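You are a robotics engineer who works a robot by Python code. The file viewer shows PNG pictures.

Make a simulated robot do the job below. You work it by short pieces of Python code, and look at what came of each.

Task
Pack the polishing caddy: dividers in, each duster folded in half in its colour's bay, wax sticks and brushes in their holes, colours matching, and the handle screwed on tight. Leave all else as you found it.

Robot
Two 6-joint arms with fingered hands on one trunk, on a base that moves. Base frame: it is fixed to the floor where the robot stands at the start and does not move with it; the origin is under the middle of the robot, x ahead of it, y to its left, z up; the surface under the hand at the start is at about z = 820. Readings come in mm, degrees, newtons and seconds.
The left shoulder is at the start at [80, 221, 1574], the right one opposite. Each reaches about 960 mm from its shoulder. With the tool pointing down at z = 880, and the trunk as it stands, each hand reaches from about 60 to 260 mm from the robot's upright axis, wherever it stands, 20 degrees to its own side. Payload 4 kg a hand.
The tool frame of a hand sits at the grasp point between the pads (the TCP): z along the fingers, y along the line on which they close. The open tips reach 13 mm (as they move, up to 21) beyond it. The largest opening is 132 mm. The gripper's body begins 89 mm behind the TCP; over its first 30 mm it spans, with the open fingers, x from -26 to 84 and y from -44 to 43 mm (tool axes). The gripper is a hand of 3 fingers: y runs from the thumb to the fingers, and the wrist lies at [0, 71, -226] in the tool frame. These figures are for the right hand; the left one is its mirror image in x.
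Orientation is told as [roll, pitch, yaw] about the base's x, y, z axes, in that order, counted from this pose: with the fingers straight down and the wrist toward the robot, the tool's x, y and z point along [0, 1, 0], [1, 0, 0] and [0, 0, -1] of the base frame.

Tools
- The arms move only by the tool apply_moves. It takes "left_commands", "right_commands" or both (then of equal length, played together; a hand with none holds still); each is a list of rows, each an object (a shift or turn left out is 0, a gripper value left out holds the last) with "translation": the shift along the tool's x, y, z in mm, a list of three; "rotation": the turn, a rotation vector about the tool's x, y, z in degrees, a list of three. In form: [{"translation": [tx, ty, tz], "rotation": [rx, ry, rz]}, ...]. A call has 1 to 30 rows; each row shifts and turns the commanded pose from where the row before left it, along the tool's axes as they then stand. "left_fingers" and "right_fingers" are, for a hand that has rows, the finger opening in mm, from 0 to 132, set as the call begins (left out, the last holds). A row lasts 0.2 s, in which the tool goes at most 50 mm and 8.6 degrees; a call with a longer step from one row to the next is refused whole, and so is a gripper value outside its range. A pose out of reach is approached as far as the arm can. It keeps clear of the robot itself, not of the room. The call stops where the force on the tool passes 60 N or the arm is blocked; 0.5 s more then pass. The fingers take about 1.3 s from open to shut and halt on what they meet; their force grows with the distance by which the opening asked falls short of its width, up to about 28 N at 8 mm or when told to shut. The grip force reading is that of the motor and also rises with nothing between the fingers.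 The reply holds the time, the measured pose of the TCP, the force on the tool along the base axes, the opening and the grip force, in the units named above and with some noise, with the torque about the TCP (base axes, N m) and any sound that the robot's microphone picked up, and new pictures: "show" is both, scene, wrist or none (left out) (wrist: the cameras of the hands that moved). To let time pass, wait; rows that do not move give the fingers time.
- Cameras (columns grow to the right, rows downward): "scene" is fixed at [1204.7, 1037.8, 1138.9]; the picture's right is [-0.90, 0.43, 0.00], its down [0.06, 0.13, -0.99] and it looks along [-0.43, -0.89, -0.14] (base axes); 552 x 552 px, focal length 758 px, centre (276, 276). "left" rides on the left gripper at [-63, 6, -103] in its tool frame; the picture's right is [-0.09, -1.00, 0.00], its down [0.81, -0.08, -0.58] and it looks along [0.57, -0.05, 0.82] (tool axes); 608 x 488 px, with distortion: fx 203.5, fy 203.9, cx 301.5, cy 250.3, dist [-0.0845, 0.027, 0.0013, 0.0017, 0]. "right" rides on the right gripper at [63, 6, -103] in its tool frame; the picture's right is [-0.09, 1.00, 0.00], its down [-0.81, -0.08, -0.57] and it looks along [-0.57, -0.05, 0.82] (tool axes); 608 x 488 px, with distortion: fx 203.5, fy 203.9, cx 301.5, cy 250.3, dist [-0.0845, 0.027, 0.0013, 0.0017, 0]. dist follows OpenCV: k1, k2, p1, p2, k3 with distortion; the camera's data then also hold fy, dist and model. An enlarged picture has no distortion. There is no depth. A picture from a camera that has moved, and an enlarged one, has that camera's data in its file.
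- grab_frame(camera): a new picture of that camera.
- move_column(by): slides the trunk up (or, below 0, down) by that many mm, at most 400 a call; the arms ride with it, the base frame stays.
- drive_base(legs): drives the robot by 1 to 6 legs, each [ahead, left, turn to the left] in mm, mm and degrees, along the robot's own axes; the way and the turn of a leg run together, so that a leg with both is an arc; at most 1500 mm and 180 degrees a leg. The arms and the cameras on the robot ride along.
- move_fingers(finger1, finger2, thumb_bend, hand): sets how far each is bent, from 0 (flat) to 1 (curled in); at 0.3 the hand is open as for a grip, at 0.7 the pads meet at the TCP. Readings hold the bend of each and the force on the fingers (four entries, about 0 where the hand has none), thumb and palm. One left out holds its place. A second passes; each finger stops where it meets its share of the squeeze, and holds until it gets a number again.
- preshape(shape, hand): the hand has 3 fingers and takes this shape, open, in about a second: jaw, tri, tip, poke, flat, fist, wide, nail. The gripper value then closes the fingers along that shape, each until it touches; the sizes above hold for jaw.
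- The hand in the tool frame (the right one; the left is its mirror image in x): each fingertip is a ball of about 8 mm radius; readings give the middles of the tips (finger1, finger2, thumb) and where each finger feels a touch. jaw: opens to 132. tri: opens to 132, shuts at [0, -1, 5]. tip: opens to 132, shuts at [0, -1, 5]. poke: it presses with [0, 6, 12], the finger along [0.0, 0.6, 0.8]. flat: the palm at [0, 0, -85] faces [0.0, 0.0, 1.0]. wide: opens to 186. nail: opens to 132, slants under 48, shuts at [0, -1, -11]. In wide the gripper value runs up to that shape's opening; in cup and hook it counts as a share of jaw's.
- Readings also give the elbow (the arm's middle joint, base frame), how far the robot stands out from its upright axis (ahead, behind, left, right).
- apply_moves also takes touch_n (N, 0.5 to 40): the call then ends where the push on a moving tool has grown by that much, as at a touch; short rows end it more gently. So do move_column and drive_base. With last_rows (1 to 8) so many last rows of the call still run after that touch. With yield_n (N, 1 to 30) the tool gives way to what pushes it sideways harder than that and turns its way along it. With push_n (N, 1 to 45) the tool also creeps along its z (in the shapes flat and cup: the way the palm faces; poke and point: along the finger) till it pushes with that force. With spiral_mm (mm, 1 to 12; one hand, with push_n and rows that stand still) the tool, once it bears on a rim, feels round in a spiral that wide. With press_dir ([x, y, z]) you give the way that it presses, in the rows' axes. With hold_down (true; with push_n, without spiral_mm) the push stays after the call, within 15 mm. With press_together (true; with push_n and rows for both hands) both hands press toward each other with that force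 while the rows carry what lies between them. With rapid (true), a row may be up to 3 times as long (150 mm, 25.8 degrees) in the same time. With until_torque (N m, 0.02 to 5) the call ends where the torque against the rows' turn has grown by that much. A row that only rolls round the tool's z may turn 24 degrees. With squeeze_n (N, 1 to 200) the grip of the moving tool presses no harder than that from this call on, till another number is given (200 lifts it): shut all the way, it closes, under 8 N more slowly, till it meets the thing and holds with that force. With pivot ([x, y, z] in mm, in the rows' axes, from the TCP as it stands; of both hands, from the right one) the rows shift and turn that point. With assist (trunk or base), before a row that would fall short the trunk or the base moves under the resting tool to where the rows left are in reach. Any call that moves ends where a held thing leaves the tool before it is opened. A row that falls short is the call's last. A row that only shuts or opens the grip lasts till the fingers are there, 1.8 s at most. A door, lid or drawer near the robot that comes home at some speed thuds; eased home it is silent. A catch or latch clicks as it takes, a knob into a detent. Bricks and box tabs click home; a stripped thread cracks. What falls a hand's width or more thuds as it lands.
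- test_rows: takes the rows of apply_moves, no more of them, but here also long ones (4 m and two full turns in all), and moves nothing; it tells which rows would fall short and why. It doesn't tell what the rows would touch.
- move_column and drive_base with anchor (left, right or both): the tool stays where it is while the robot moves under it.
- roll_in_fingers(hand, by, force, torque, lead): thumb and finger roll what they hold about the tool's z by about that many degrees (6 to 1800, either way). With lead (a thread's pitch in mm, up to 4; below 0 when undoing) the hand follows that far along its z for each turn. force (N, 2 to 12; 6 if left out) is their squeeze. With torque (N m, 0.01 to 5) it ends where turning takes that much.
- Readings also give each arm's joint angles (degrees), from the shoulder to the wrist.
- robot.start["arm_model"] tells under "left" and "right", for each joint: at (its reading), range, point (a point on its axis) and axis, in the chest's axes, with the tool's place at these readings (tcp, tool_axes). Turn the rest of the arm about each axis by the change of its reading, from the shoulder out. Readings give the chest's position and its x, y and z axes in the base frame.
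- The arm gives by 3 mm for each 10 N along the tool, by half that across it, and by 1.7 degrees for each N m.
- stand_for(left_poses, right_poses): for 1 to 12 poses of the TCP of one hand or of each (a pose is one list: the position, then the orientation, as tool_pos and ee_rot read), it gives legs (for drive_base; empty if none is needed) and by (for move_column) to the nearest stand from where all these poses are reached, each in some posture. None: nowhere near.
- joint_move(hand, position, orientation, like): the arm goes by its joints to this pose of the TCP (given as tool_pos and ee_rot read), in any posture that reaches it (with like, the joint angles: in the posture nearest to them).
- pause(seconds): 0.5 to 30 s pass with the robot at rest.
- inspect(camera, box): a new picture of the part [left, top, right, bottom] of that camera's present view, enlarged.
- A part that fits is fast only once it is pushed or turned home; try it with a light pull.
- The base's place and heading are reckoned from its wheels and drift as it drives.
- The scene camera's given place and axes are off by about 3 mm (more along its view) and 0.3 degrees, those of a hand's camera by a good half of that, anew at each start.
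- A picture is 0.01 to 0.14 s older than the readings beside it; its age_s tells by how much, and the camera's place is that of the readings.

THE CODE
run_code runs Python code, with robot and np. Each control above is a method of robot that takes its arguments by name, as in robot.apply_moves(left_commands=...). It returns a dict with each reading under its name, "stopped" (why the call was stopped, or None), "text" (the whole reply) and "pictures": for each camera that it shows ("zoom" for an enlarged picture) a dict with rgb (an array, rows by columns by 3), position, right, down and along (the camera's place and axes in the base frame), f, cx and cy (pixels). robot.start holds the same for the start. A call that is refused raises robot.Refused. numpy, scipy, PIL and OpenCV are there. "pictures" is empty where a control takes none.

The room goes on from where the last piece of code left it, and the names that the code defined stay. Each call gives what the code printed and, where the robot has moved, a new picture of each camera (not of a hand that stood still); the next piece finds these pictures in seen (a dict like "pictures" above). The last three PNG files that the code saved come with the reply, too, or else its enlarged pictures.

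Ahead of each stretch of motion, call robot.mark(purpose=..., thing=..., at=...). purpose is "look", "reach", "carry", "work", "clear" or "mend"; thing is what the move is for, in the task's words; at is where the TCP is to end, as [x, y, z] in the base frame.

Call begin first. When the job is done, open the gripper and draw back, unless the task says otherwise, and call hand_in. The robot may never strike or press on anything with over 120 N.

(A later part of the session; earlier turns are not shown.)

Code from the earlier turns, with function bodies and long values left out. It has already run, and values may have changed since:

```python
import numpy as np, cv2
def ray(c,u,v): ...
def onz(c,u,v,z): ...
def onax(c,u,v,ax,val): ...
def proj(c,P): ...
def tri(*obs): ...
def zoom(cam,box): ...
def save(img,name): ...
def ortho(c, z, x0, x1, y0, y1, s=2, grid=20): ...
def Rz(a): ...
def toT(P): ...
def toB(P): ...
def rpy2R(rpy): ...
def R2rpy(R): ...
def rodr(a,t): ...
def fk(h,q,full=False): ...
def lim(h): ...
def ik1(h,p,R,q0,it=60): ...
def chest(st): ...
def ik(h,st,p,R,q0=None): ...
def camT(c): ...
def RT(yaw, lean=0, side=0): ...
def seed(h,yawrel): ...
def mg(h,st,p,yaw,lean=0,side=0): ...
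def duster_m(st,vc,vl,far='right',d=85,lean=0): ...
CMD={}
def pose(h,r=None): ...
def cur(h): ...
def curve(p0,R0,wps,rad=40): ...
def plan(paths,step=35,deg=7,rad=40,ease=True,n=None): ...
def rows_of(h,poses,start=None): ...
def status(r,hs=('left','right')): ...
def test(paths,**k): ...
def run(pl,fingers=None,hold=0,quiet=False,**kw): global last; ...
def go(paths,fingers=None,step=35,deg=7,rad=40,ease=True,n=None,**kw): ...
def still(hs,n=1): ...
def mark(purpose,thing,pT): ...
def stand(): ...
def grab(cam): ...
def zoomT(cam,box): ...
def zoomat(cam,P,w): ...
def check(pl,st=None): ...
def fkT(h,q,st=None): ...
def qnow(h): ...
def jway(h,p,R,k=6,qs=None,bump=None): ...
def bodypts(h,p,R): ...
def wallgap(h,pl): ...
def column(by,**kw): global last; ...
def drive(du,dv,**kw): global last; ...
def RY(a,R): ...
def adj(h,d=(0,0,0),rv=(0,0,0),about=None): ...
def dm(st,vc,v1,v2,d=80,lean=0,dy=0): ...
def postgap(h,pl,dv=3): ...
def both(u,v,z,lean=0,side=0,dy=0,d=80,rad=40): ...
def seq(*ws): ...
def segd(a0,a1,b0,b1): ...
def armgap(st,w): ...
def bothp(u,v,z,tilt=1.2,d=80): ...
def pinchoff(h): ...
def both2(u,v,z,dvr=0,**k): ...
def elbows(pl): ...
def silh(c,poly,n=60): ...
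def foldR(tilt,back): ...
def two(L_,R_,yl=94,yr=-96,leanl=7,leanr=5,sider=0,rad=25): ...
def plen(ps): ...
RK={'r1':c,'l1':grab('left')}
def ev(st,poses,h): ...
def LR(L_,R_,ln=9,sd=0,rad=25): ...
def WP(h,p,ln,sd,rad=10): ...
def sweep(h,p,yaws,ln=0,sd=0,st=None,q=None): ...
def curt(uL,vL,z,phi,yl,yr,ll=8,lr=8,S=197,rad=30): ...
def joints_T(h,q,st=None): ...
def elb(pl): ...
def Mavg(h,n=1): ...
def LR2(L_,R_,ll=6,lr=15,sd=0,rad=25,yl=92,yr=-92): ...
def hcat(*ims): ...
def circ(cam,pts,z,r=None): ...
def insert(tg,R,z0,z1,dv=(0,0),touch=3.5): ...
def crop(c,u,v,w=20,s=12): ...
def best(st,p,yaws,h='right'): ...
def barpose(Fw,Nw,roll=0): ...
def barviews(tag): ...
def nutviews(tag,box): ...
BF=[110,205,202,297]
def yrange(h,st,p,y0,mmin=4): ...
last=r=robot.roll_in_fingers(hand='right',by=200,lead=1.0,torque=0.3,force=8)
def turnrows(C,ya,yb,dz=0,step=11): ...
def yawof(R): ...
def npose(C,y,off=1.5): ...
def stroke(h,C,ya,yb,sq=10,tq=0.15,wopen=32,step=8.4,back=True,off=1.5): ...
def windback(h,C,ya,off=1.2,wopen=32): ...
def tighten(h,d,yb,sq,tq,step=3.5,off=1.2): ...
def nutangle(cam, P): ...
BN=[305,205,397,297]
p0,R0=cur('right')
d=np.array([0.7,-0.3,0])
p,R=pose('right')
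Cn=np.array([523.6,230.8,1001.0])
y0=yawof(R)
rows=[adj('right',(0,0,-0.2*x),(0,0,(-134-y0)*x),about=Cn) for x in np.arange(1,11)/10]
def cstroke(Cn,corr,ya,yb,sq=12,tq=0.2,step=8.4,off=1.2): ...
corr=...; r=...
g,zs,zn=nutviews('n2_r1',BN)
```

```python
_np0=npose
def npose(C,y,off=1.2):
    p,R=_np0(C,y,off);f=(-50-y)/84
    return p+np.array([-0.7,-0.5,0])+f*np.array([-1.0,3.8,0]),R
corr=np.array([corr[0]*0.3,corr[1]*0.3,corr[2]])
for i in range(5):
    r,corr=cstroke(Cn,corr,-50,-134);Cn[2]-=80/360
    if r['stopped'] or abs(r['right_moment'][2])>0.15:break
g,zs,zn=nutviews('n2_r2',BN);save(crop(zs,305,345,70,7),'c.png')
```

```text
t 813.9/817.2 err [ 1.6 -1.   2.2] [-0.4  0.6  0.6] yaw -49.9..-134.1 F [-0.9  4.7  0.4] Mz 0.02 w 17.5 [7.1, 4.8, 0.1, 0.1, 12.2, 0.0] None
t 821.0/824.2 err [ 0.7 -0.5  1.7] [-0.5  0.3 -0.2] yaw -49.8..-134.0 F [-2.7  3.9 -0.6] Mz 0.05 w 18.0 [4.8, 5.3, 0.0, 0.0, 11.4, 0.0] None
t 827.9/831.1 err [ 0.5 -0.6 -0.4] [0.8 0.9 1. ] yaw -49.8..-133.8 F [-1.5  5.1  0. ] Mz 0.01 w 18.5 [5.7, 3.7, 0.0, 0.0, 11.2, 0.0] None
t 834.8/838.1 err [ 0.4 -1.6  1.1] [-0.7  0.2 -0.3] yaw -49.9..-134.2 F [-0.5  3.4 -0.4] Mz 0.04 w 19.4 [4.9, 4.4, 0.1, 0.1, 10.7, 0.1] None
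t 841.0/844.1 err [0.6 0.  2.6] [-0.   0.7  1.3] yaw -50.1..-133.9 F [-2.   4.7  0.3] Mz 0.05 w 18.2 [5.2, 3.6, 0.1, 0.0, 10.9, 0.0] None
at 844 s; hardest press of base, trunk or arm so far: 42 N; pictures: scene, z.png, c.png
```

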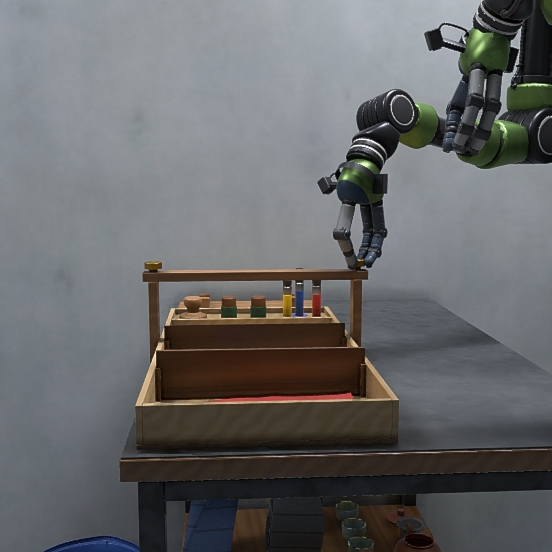

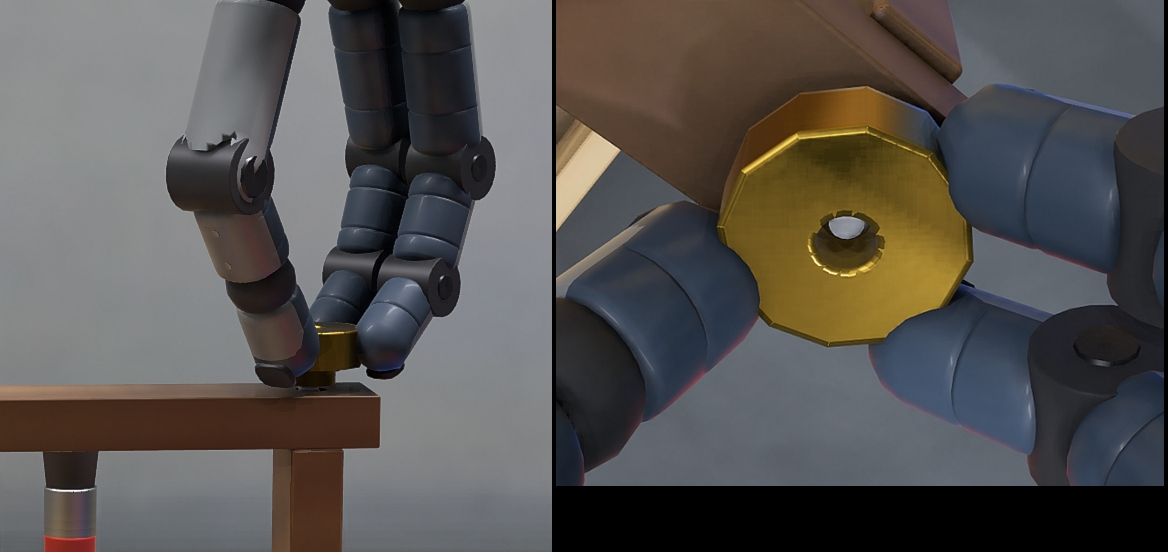

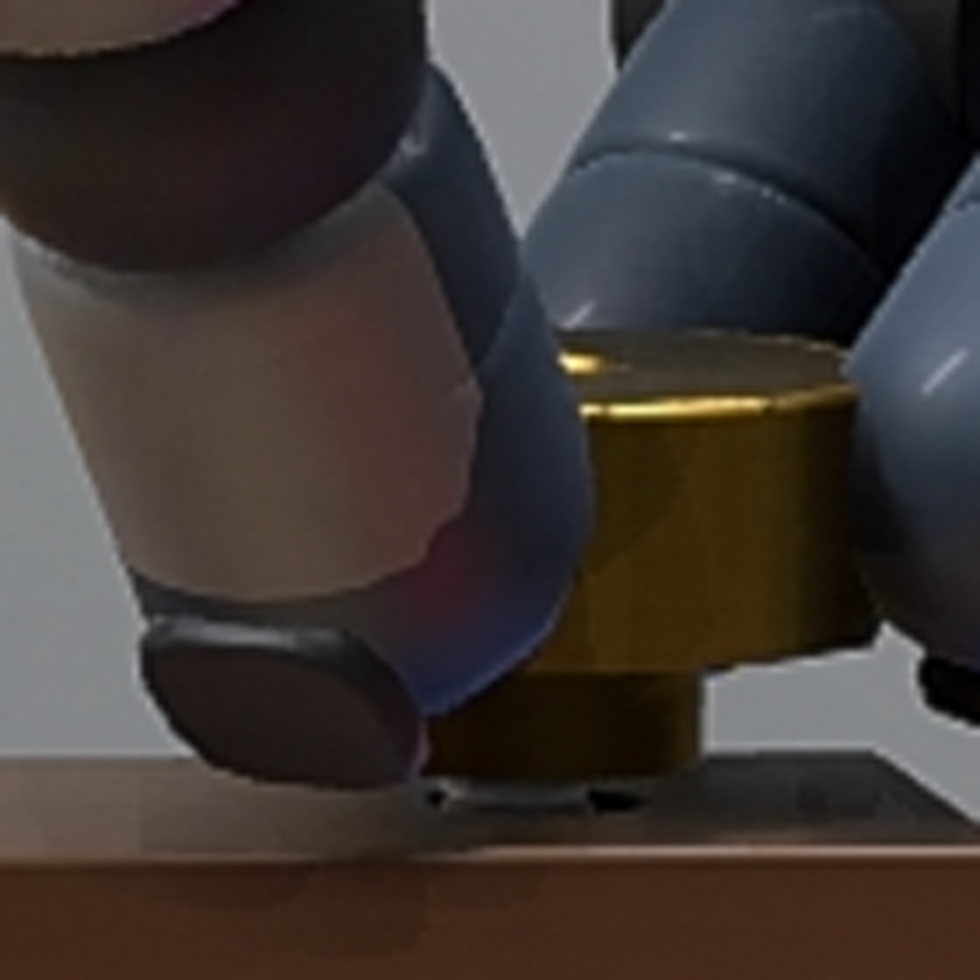

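```python
for i in range(8):
    r,corr=cstroke(Cn,corr,-50,-134,sq=12 if i<4 else 20,tq=0.2,step=8.4 if i<5 else 6);Cn[2]=max(998.3,Cn[2]-80/360)
    if r['stopped'] or abs(r['right_moment'][2])>0.15:break
g,zs,zn=nutviews('n2_r3',BN);save(crop(zs,305,345,70,7),'c.png')
```

```text
t 847.8/851.0 err [-0.8 -1.4  2.1] [0.2 0.4 1.2] yaw -49.8..-133.8 F [-2.9  5.6 -1. ] Mz 0.04 w 19.3 [4.9, 4.6, 0.0, 0.0, 10.5, 0.0] None
t 854.8/858.0 err [ 0.2 -0.6  1.2] [ 0.6  2.1 -1.2] yaw -49.8..-134.2 F [ 0.   6.5 -0.8] Mz 0.07 w 16.0 [7.3, 4.3, 0.1, 0.0, 14.8, 0.0] None
t 862.1/865.3 err [ 0.5 -2.5  1.8] [-0.1  2.2  0.1] yaw -50.2..-134.2 F [-2.3  5.3 -0.5] Mz 0.07 w 18.2 [5.0, 4.7, 0.0, 0.0, 10.3, 0.0] None
t 869.1/872.3 err [ 0.2 -1.9  1.2] [-1.2  0.4  0.6] yaw -50.1..-133.9 F [-2.6  5.1  0.3] Mz 0.06 w 16.7 [5.8, 5.5, 0.0, 0.0, 12.2, 0.1] None
t 876.0/879.2 err [-1.3 -1.3 -0.2] [-0.5  2.2 -1. ] yaw -49.9..-133.8 F [-1.9  8.5 -0.5] Mz 0.05 w 17.1 [10.8, 6.6, 0.0, 0.1, 20.0, 0.0] None
t 882.9/886.9 err [-0.4 -1.8  2.1] [-1.  -0.   1.7] yaw -50.0..-134.0 F [-2.6  4.3  0.4] Mz 0.06 w 18.8 [8.6, 9.3, 0.1, 0.0, 17.5, 0.1] None
t 890.8/893.4 err [-0.3 -1.8  0.5] [-2.1 -0.4 -0.2] yaw -50.1..-84.2 F [-1.8  0.  -0.1] Mz 0.14 w 16.7 [7.4, 11.9, 0.0, 0.0, 18.5, 0.1] stopped in row 8 (right hand): the torque grew by the amount asked; the commanded pose is now the measured one
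at 893 s; hardest press of base, trunk or arm so far: 42 N; pictures: scene, right, z.png, c.png
```

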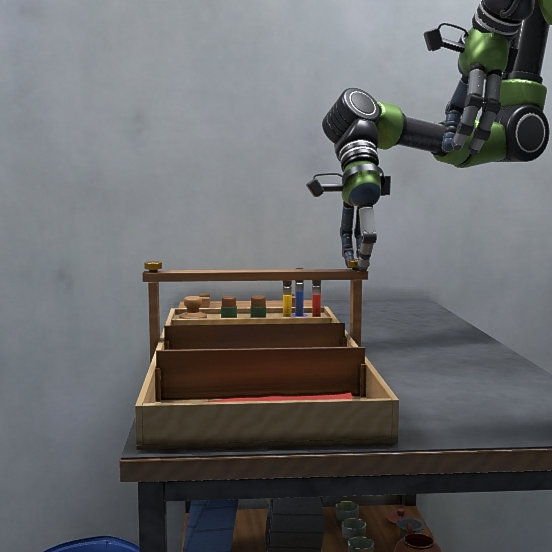

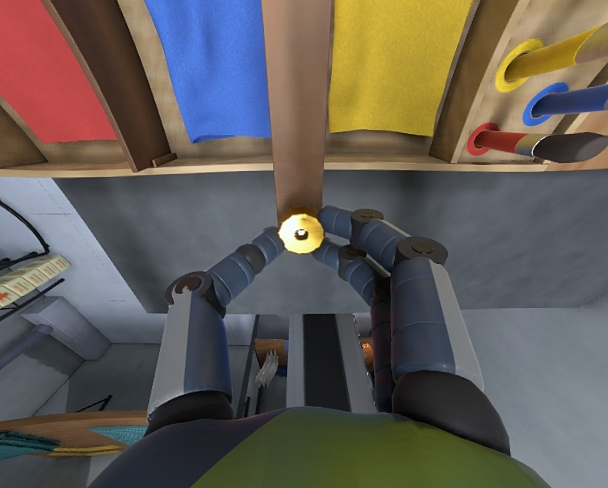

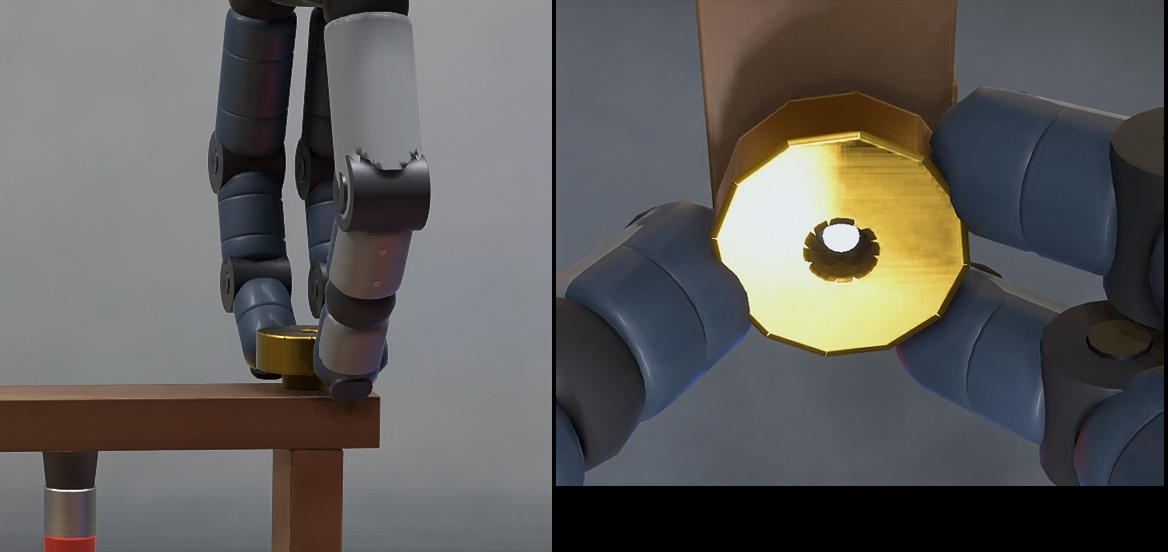

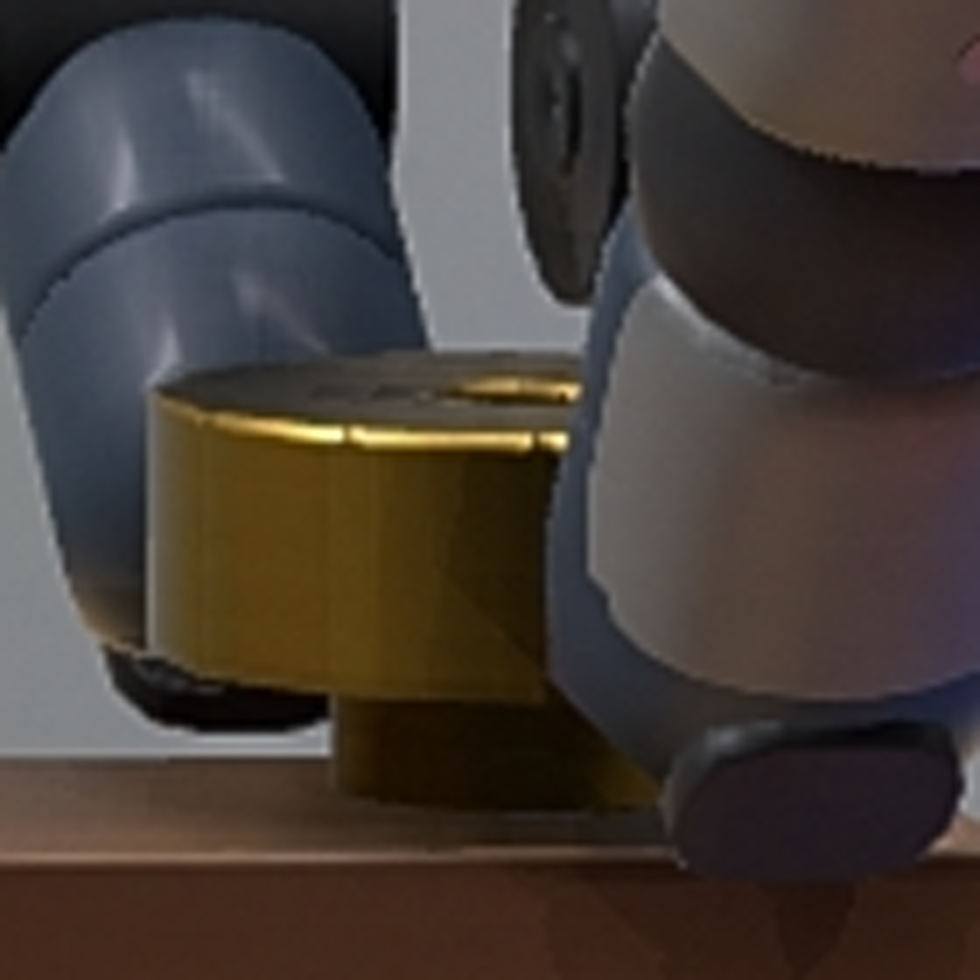

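```python
o0=nutangle(zn,(524,231.5,998))
p,R=pose('right');y0=yawof(R)
Cc=p+R@np.array([2.2,1.0,0])
n=int((134+y0)/2.2)
rows=[cur('right')]+[adj('right',(0,0,0),(0,0,-2.2*i),about=Cc) for i in range(1,n+1)]
r=run({'right':rows},fingers={'right':0},squeeze_n=28,until_torque=0.35)
print(r['right_moment'],last['right_finger forces'],last['right_fingertips'])
g,zs,zn=nutviews('n2_r4',BN);save(crop(zs,305,345,70,7),'c.png')
save(hcat(o0,nutangle(zn,(524,231.5,998))),'a.png')
```

```text
right T [520.2 232.8 998.1] rpy [  0.2  -0.9 -90.8] F [-1.1 -0.8 -0.3] M [-25.   2.  31.] w 16.9 gf 28.1 q [ -2.   2.  98.  35. -83. 115.] 
t 895.3 stopped stopped in row 6 (right hand): the torque grew by the amount asked; the commanded pose is now the measured one chest z 1578.4 ["right joints allow a turn about the tool's z of: [50.0, -50.0]", 'hardest press of base, trunk or arm so far: 42 N', 'stopped in row 6 (right hand): the torque grew by the amount asked; the commanded pose is now the measured one']
[-0.23, 0.11, 0.31] [10.5, 19.4, 0.0, 0.0, 27.4, 0.0] [[11.9, 15.4, 3.9], [-11.6, 12.9, 7.0], [0.1, -19.0, 2.7]]
at 895 s; hardest press of base, trunk or arm so far: 42 N; pictures: scene, right, z.png, c.png, a.png
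```

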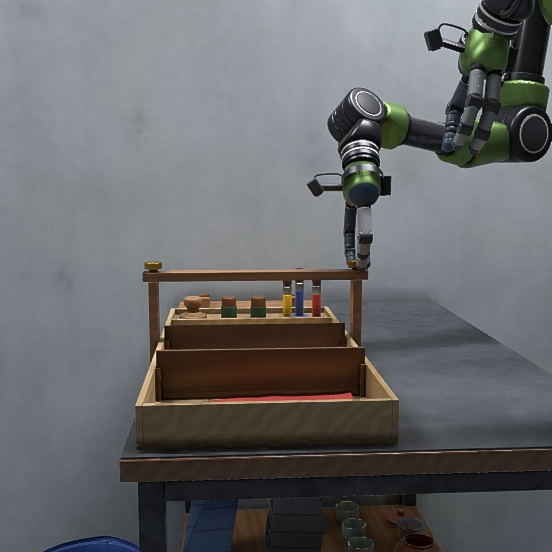

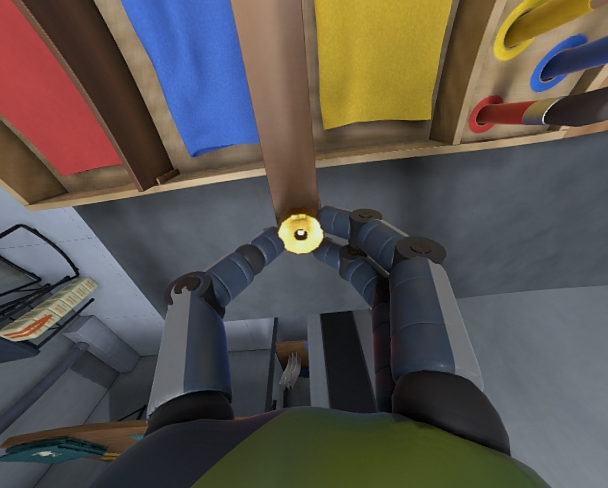

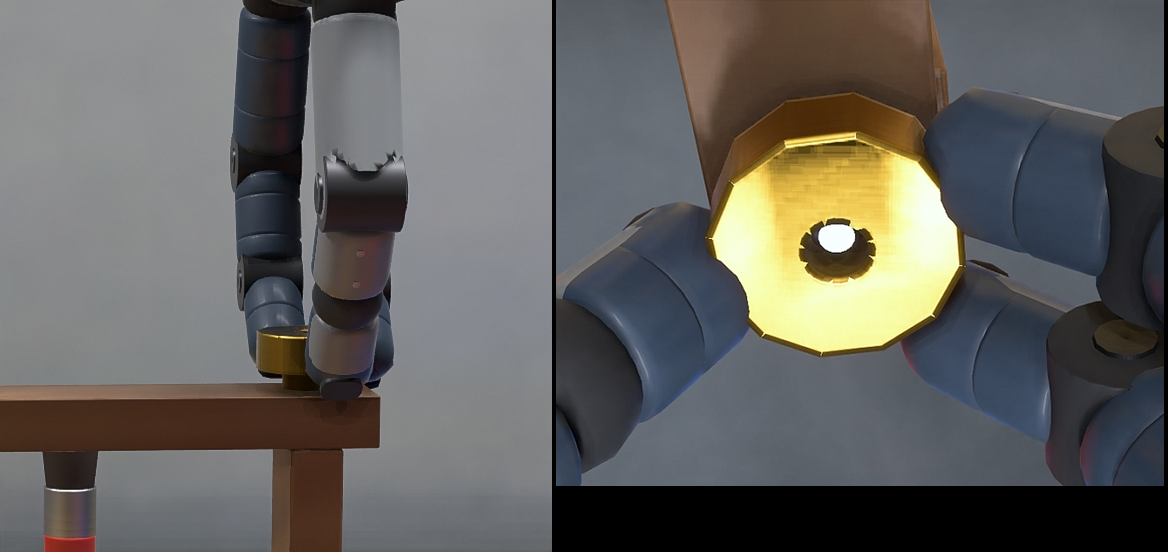

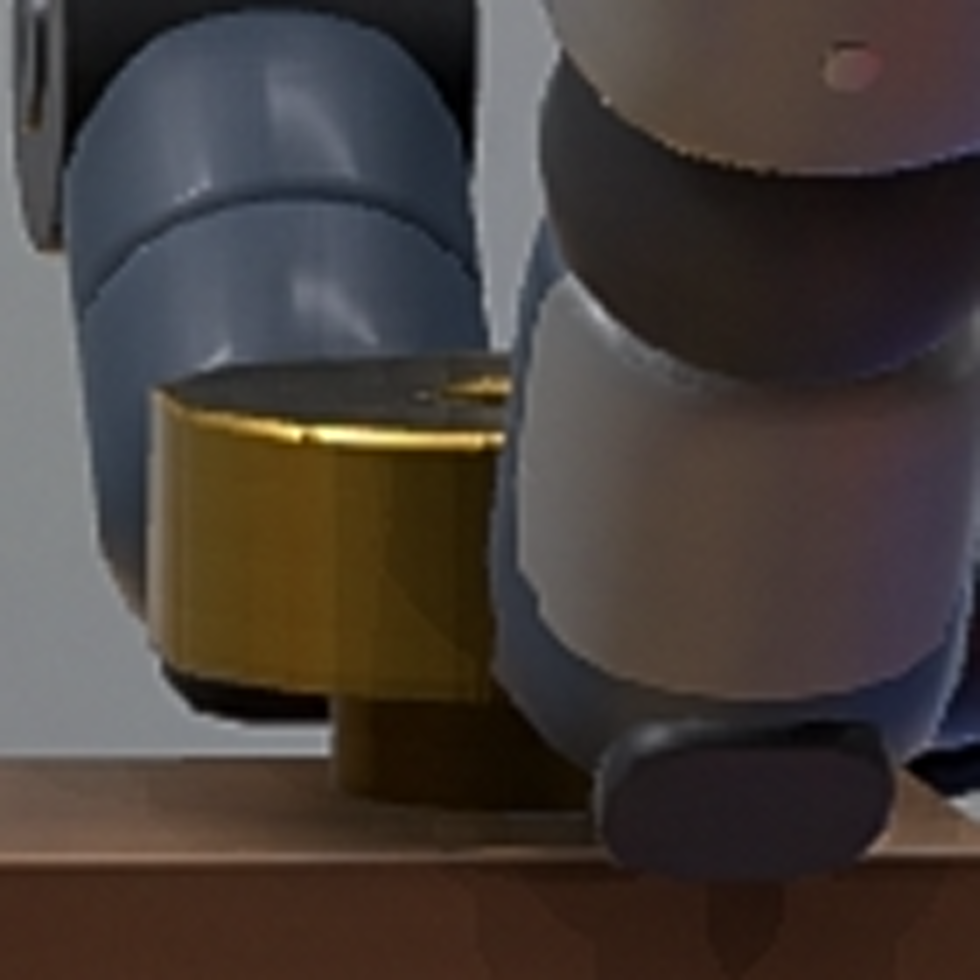

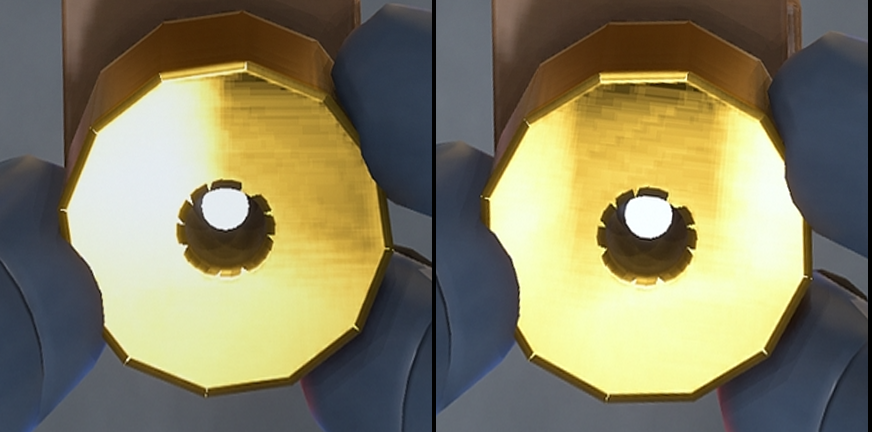

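```python
def avgzoom(box,n=6):
    cs=[zoomT('scene',box) for i in range(n)]
    c=dict(cs[0]);c['rgb']=np.mean([x['rgb'].astype(float) for x in cs],0);return c
def enh(c,u,v,w,h,s=10,gam=0.55):
    im=c['rgb'][int(v-h):int(v+h),int(u-w):int(u+w)]/255.
    im=cv2.resize(im,None,fx=s,fy=s,interpolation=cv2.INTER_CUBIC)
    return (np.clip(im,0,1)**gam*255).astype(np.uint8)
aF=avgzoom(BF);aN=avgzoom(BN)
save(enh(aF,259,400,60,70,7),'f.png');save(enh(aN,309,389,60,70,7),'n.png')
```

```text
at 895 s; hardest press of base, trunk or arm so far: 42 N; pictures: f.png, n.png
```

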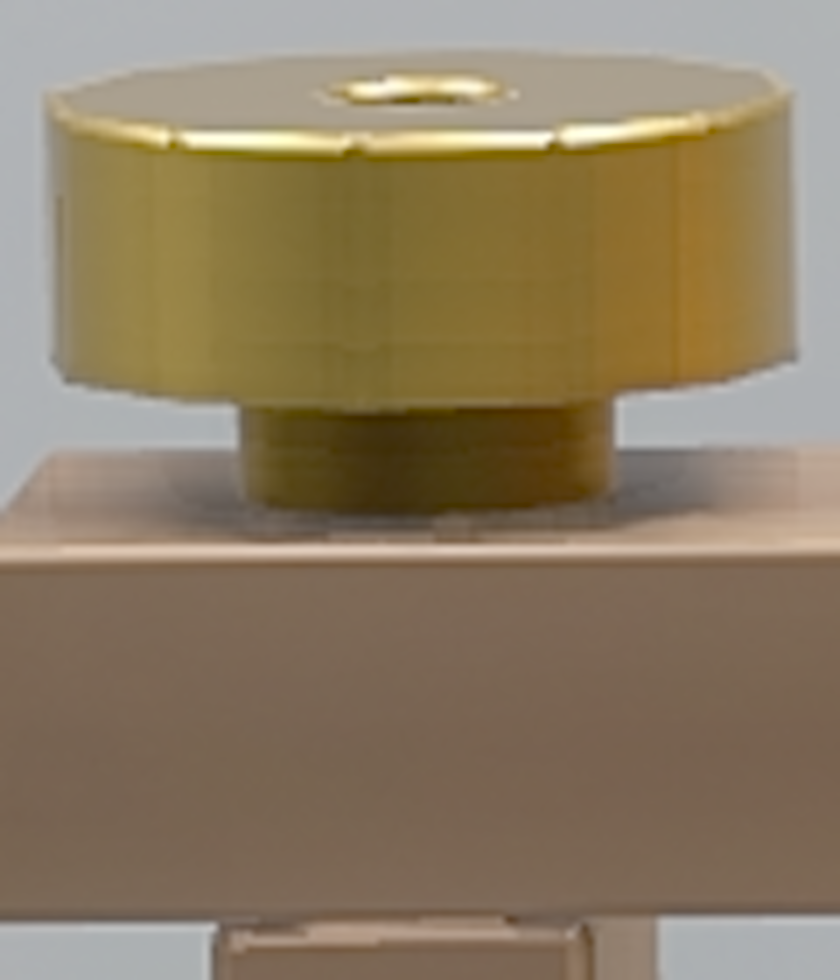

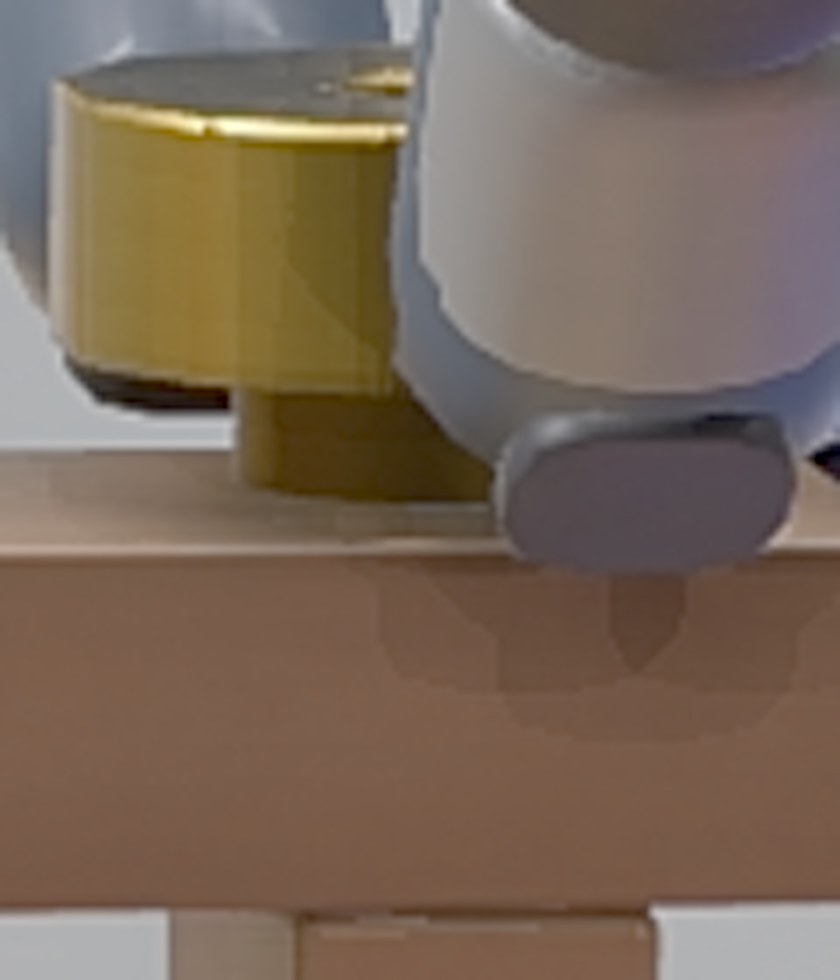

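```python
o0=nutangle(zn,(524,231.5,998))
p,R=pose('right');y0=yawof(R)
Cc=p+R@np.array([2.2,1.0,0])
rows=[adj('right',(0,0,0),(0,0,-1.2*i),about=Cc) for i in range(1,26)]
r=run({'right':rows},until_torque=0.25)
print(r['right_moment'],last['right_finger forces'],last['right_fingertips']);print(r['text'][-300:])
g,zs,zn=nutviews('n2_r5',BN)
aN=avgzoom(BN,3);save(enh(aN,309,389,60,70,7),'n.png')
save(hcat(o0,nutangle(zn,(524,231.5,998))),'a.png')
```

```text
right T [520.7 234.9 997.8] rpy [  -0.4   -0.3 -121.1] F [ 0.1 11.3 -1.1] M [-3.  4.  9.] w 14.4 gf 28.3 q [ -5.  -2. 103.  22. -67. 145.]  err [-0.3  1.1 -0.3] [ 0.8  0.2 -0.3]
t 901.1 stopped None chest z 1578.7 ["right joints allow a turn about the tool's z of: [20.0, -80.0]", 'hardest press of base, trunk or arm so far: 42 N']
[-0.01, 0.05, 0.09] [13.9, 0.1, 0.0, 0.0, 30.1, 0.0] [[11.5, 18.1, 5.3], [-12.5, -11.4, -6.0], [0.8, -17.1, 2.6]]
.0]
trunk travel left (down, up): [-832.0, 8.0]
robot x, y, heading: [65.1, 169.8, 0.1]
stands out: [558.0, 290.0, 309.0, 296.0]
chest position: [72.7, 173.4, 1578.7]
chest axes: [[1.0, 0.0049, -0.0026], [-0.0049, 1.0, -0.0014], [0.0026, 0.0014, 1.0]]
hardest press of base, trunk or arm so far: 42 N
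at 901 s; hardest press of base, trunk or arm so far: 42 N; pictures: scene, right, z.png, n.png, a.png
```

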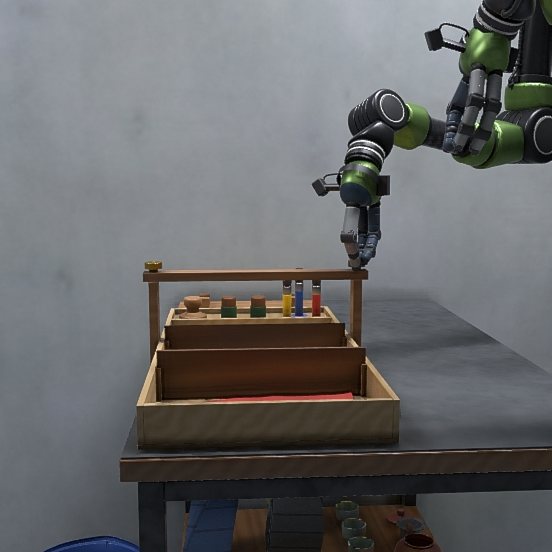

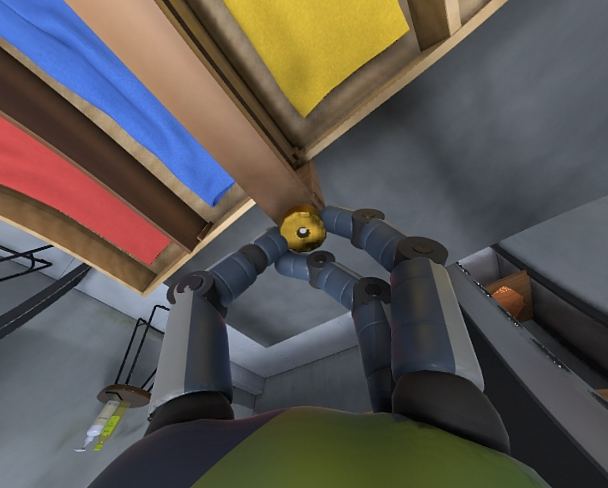

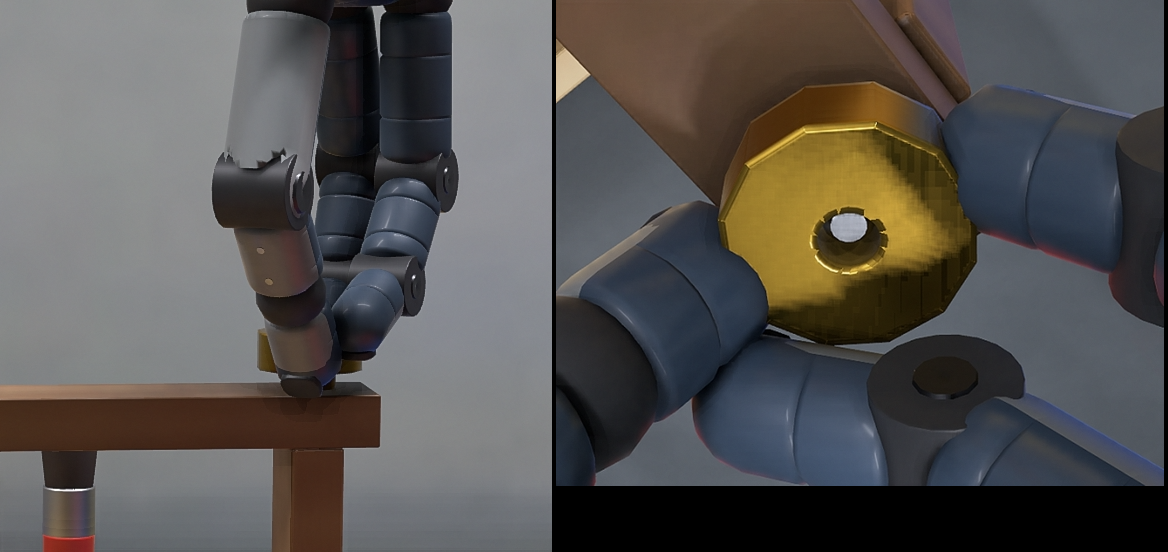

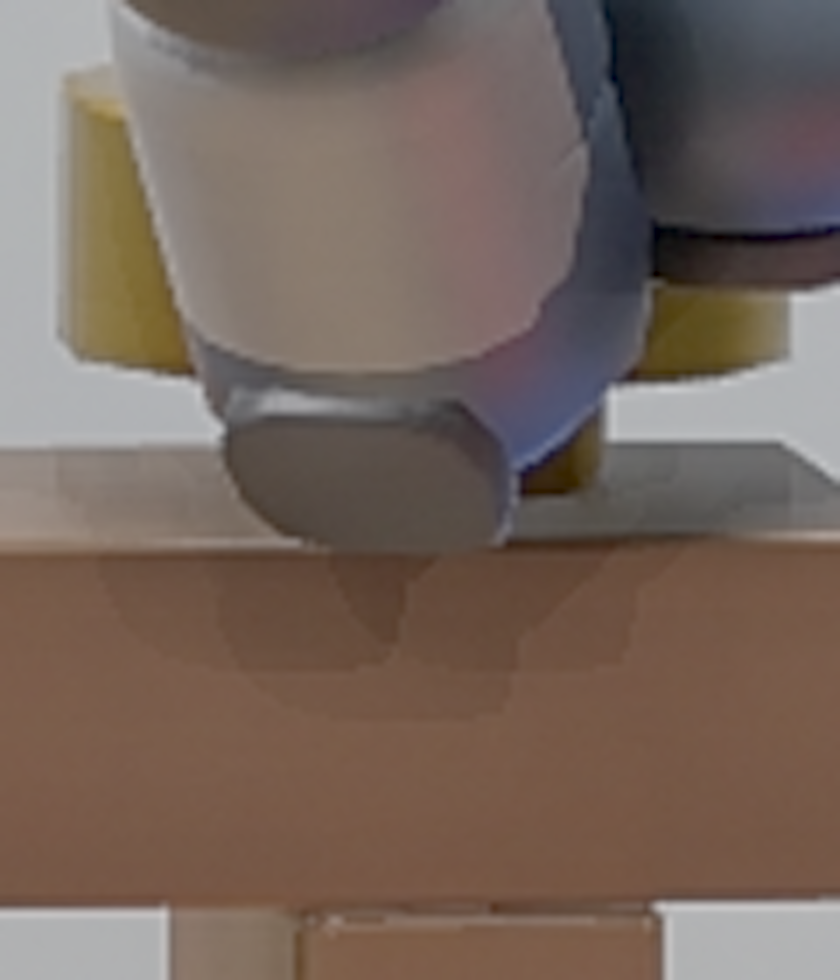

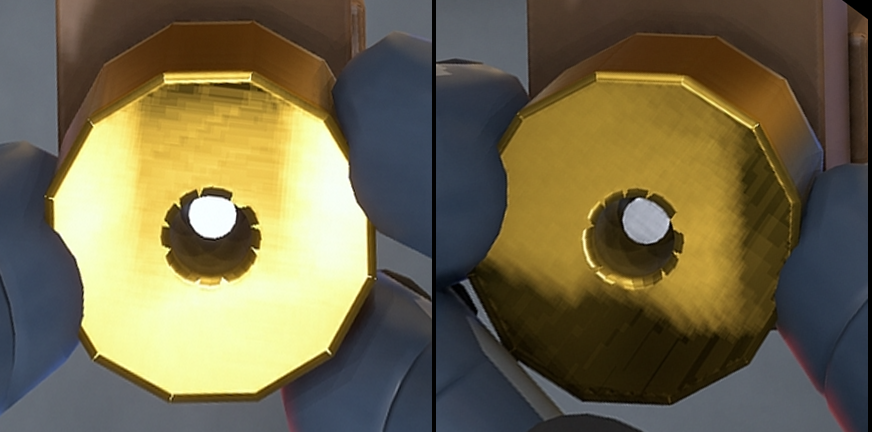

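```python
zA=RK['n2_r4'][2];zB=RK['n2_r5'][2];z3_=RK['n2_r3'][2]
def ring(c,px,z=998):
    P=onz(c,*px,z);return ortho(c,z,P[0]-7,P[0]+7,P[1]-7,P[1]+7,28,0)
save(hcat(ring(z3_,(285,251)),ring(zA,(281,251)),ring(zB,(293,241))),'r.png')
def phase(c,pts,ctr,z=998):
    P=onz(c,*ctr,z);a=[np.degrees(np.arctan2(*(onz(c,*p,z)-P)[1::-1]))%30 for p in pts];return np.round(a,1)
print(phase(zA,[(301,132),(227,135),(174,181),(152,237),(267,355),(327,348)],(281,251)))
print(phase(zB,[(319,123),(246,125),(190,160),(335,338)],(293,241)))
```

```text
[15.5 15.6 16.3 16.2 17.2 16. ]
[13.  12.9 11.1 14.2]
at 901 s; hardest press of base, trunk or arm so far: 42 N; pictures: r.png
```

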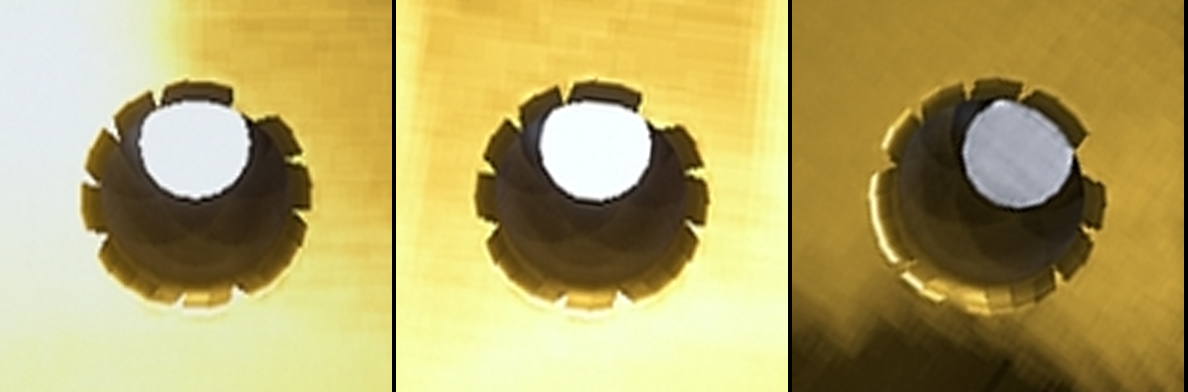

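```python
print([l for l in r['text'].split('\n') if not l.startswith(('left_','right_'))])
npose=_np0
p,R=pose('right');NT=onz(zB,293,241,997.9);print(NT.round(1),(R.T@(NT-p)).round(1))
mark('mend','nut',(523.5,232,998))
# let go first, then wind back to the nut's middle
Cm=np.array([NT[0]-0.3,NT[1]-1.5,998.2])
r=run({'right':[(p+[0,-1.5,0.3],R)]*2},fingers={'right':34})
print(last['right_fingertips'])
g,zs,zn=nutviews('n2_r6',BN)
```

```text
['time_s: 901.1', "right joints allow a turn about the tool's z of: [20.0, -80.0]", 'trunk travel left (down, up): [-832.0, 8.0]', 'robot x, y, heading: [65.1, 169.8, 0.1]', 'stands out: [558.0, 290.0, 309.0, 296.0]', 'chest position: [72.7, 173.4, 1578.7]', 'chest axes: [[1.0, 0.0049, -0.0026], [-0.0049, 1.0, -0.0014], [0.0026, 0.0014, 1.0]]', 'hardest press of base, trunk or arm so far: 42 N']
[522.1 233.1 997.9] [ 2.1  0.8 -0.1]
right T [ 519.   234.8 1001.7] rpy [  -1.     0.2 -121.8] F [-3.2  5.4  7.7] M [ 4.  4. -2.] w 32.1 gf 0.0 q [ -4.  -3. 103.  22. -66. 146.]  err [-1.7  1.5  3.6] [ 0.7  0.3 -0.7]
t 903.3 stopped None chest z 1578.5 ["right joints allow a turn about the tool's z of: [20.0, -80.0]", 'hardest press of base, trunk or arm so far: 42 N']
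[[11.5, 26.1, 5.4], [-12.3, 0.8, -4.2], [-0.1, -26.6, 4.7]]
at 903 s; hardest press of base, trunk or arm so far: 42 N; pictures: scene, right, z.png
```

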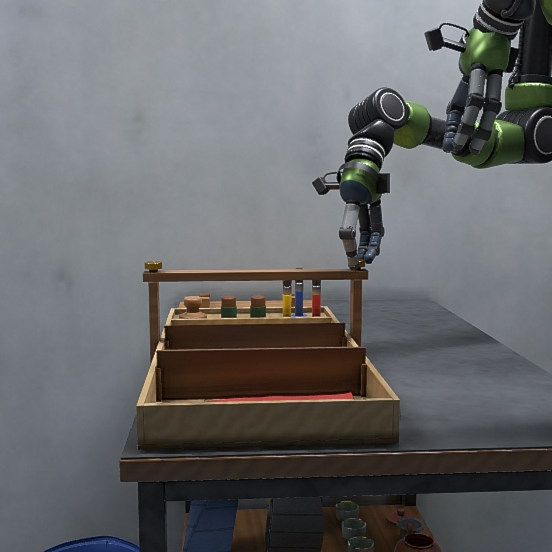

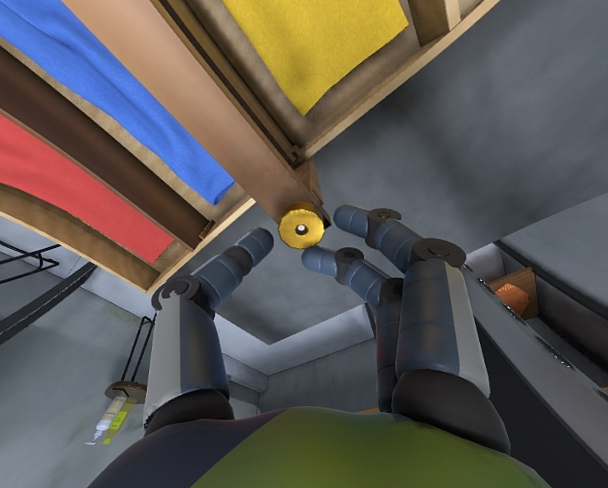

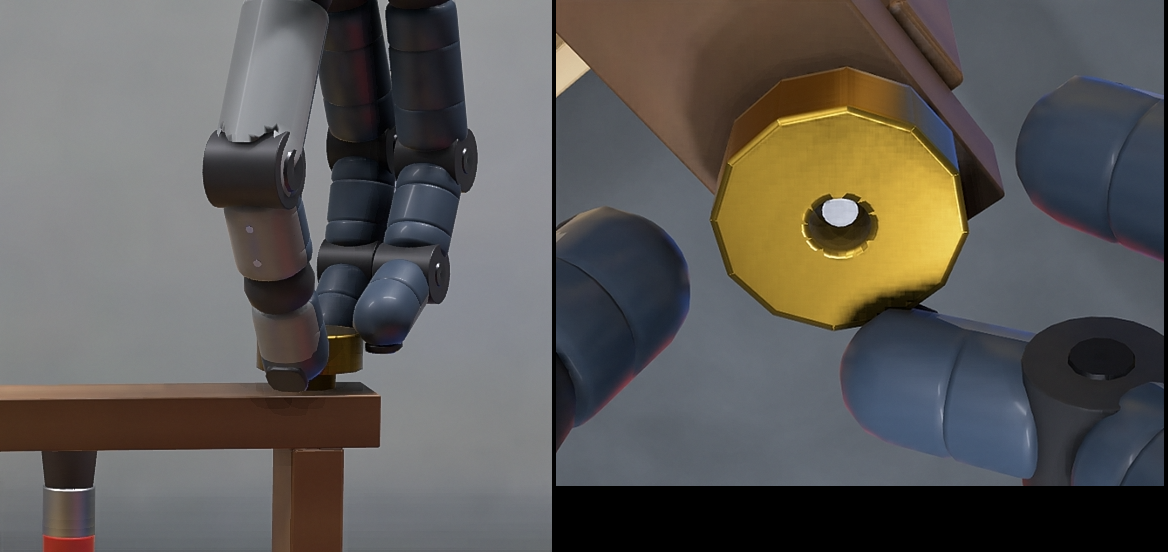

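```python
print(phase(zn,[(291,107),(221,115),(172,163),(155,221),(278,330),(358,113),(412,232)],(284,226)))
p,R=pose('right');CMD.pop('right',None)
rows=[(p-1.0*R[:,0]+[0,0,3],R),(p-1.5*R[:,0]+[0,0,7],R),(p-1.5*R[:,0]+[0,0,10],R),(p-1.0*R[:,0]+[0,0,11],RT(-118,0,0))]
rows+=[(np.array([522,232.5,1012.]),RT(y,0,0)) for y in (-110,-102,-94,-86)]
r=run({'right':rows},fingers={'right':38})
print(last['right_fingertips'])
g,zs,zn=nutviews('n2_r7',BN)
aN=avgzoom(BN,3);save(enh(aN,309,389,60,70,7),'n.png')
```

```text
[19.8 18.9 19.7 20.1 19.8 23.1 19.6]
right T [ 524.2  230.3 1007.9] rpy [  0.2  -0.3 -85.9] F [ 0.2 -0.  -1.1] M [-0. -2. -1.] w 36.3 gf 0.0 q [ -0.   3.  99.  38. -87. 111.]  err [ 2.2 -2.2 -4.1] [-0.3 -0.2  0.1]
t 905.5 stopped None chest z 1579.6 ["right joints allow a turn about the tool's z of: [50.0, -40.0]", 'hardest press of base, trunk or arm so far: 42 N']
[[11.8, 27.5, 5.7], [-11.8, 27.2, 4.2], [-0.1, -28.1, 5.4]]
at 905 s; hardest press of base, trunk or arm so far: 42 N; pictures: scene, right, z.png, n.png
```

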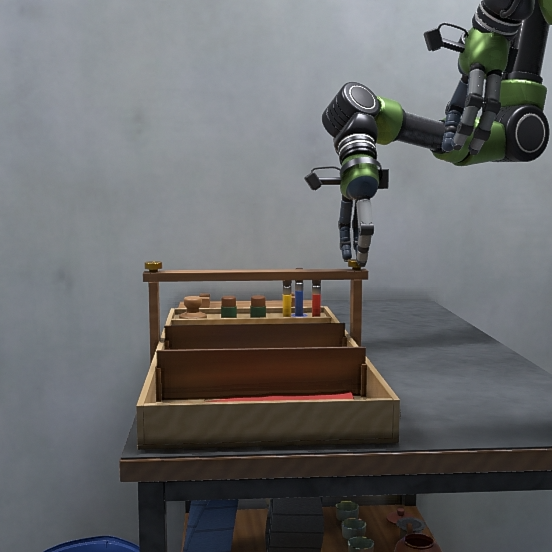

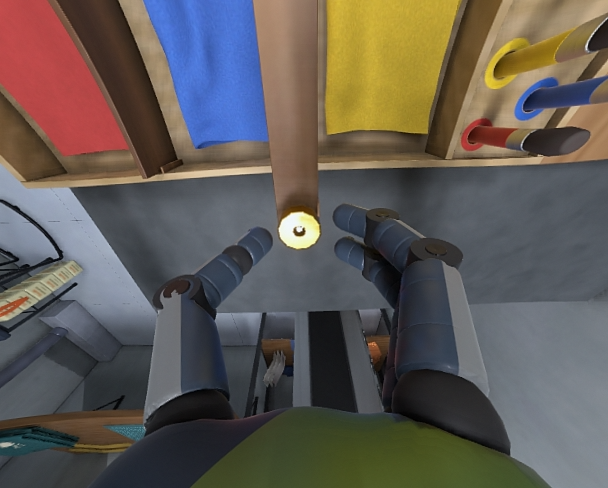

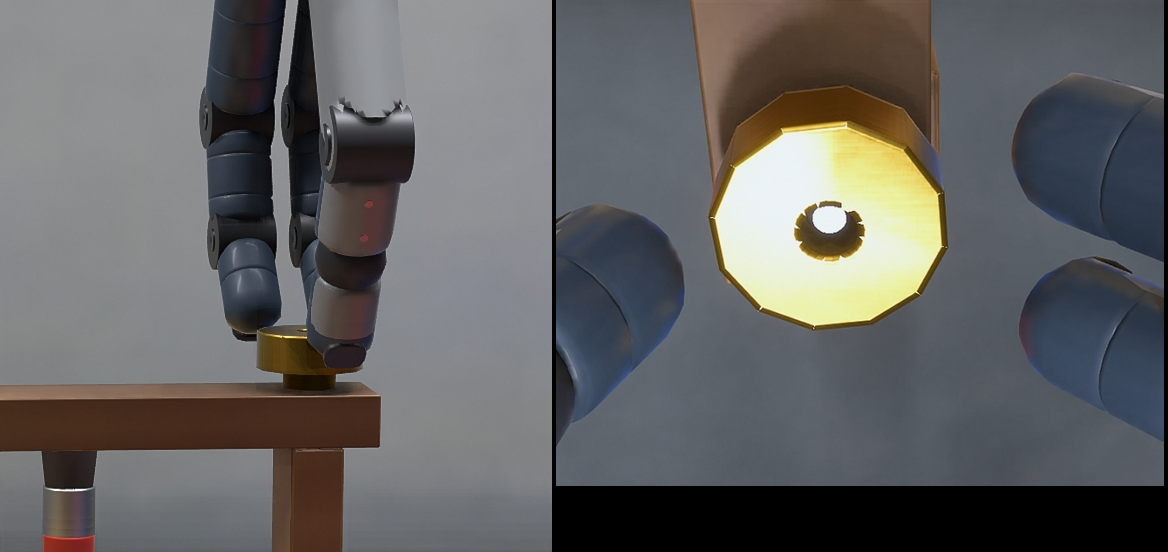

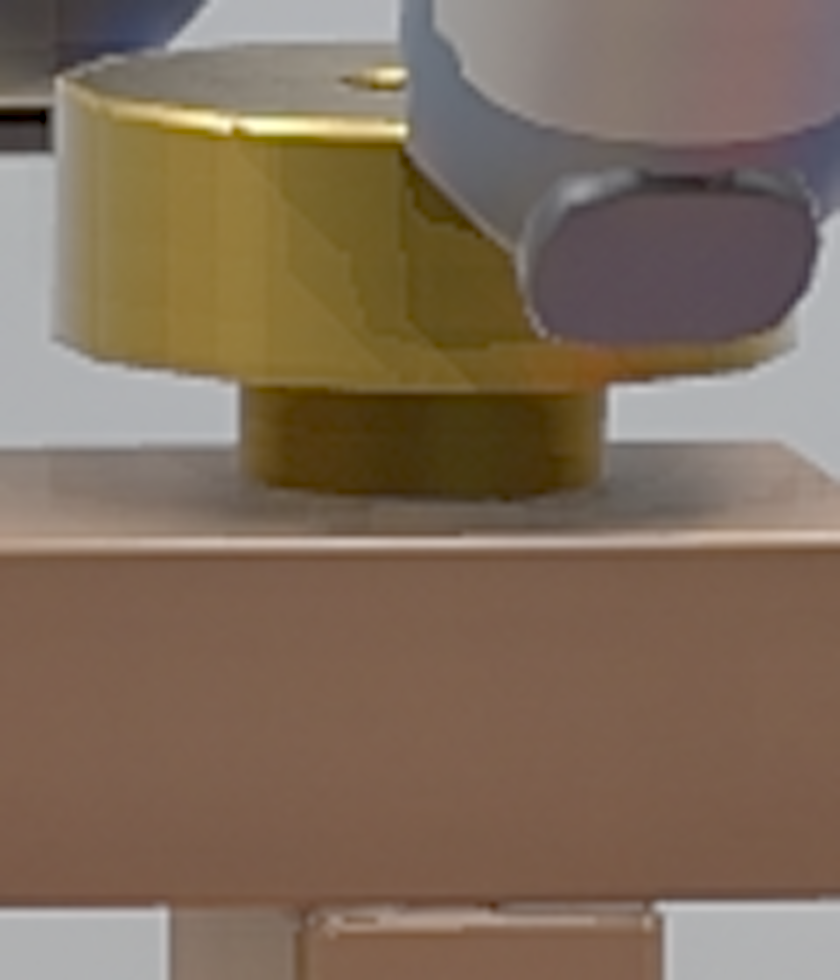

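```python
p,R=pose('right');NT=onz(zn,273,231,998.2);print(NT.round(1),(R.T@(NT-p)).round(1))
print(phase(zn,[(291,121),(225,124),(172,163),(153,217),(258,330),(317,323),(391,247)],(273,231)))
tg=NT-(-0.5)*R[:,0]-1.2*R[:,1];tg[2]=998.3
d=tg-p
p0,R0=cur('right')
mark('work','nut',tg)
r=run({'right':[(p0+d*[0.7,0.7,0.3],R0),(p0+d*[1,1,0.7],R0),(p0+d,R0)]},fingers={'right':34})
p,R=pose('right');print('nut in tool',(R.T@(NT-p)).round(1))
g,zs,zn=nutviews('n2_r8',BN)
```

```text
[522.9 230.7 998.2] [-1.3 -0.5  9.7]
[20.2 19.7 20.8 21.  20.8 21.  19.7]
right T [523.1 232.6 999.1] rpy [  0.1  -0.3 -86. ] F [-0.6 -0.4  0.2] M [-0.  1.  0.] w 34.4 gf 0.2 q [ -1.   2.  97.  38. -86. 110.]  err [ 1.9 -1.6 -3.3] [-0.3 -0.1  0. ]
t 906.6 stopped None chest z 1579.6 ["right joints allow a turn about the tool's z of: [50.0, -50.0]", 'hardest press of base, trunk or arm so far: 42 N']
nut in tool [-0.3  1.8  0.9]
at 907 s; hardest press of base, trunk or arm so far: 42 N; pictures: scene, right, z.png
```

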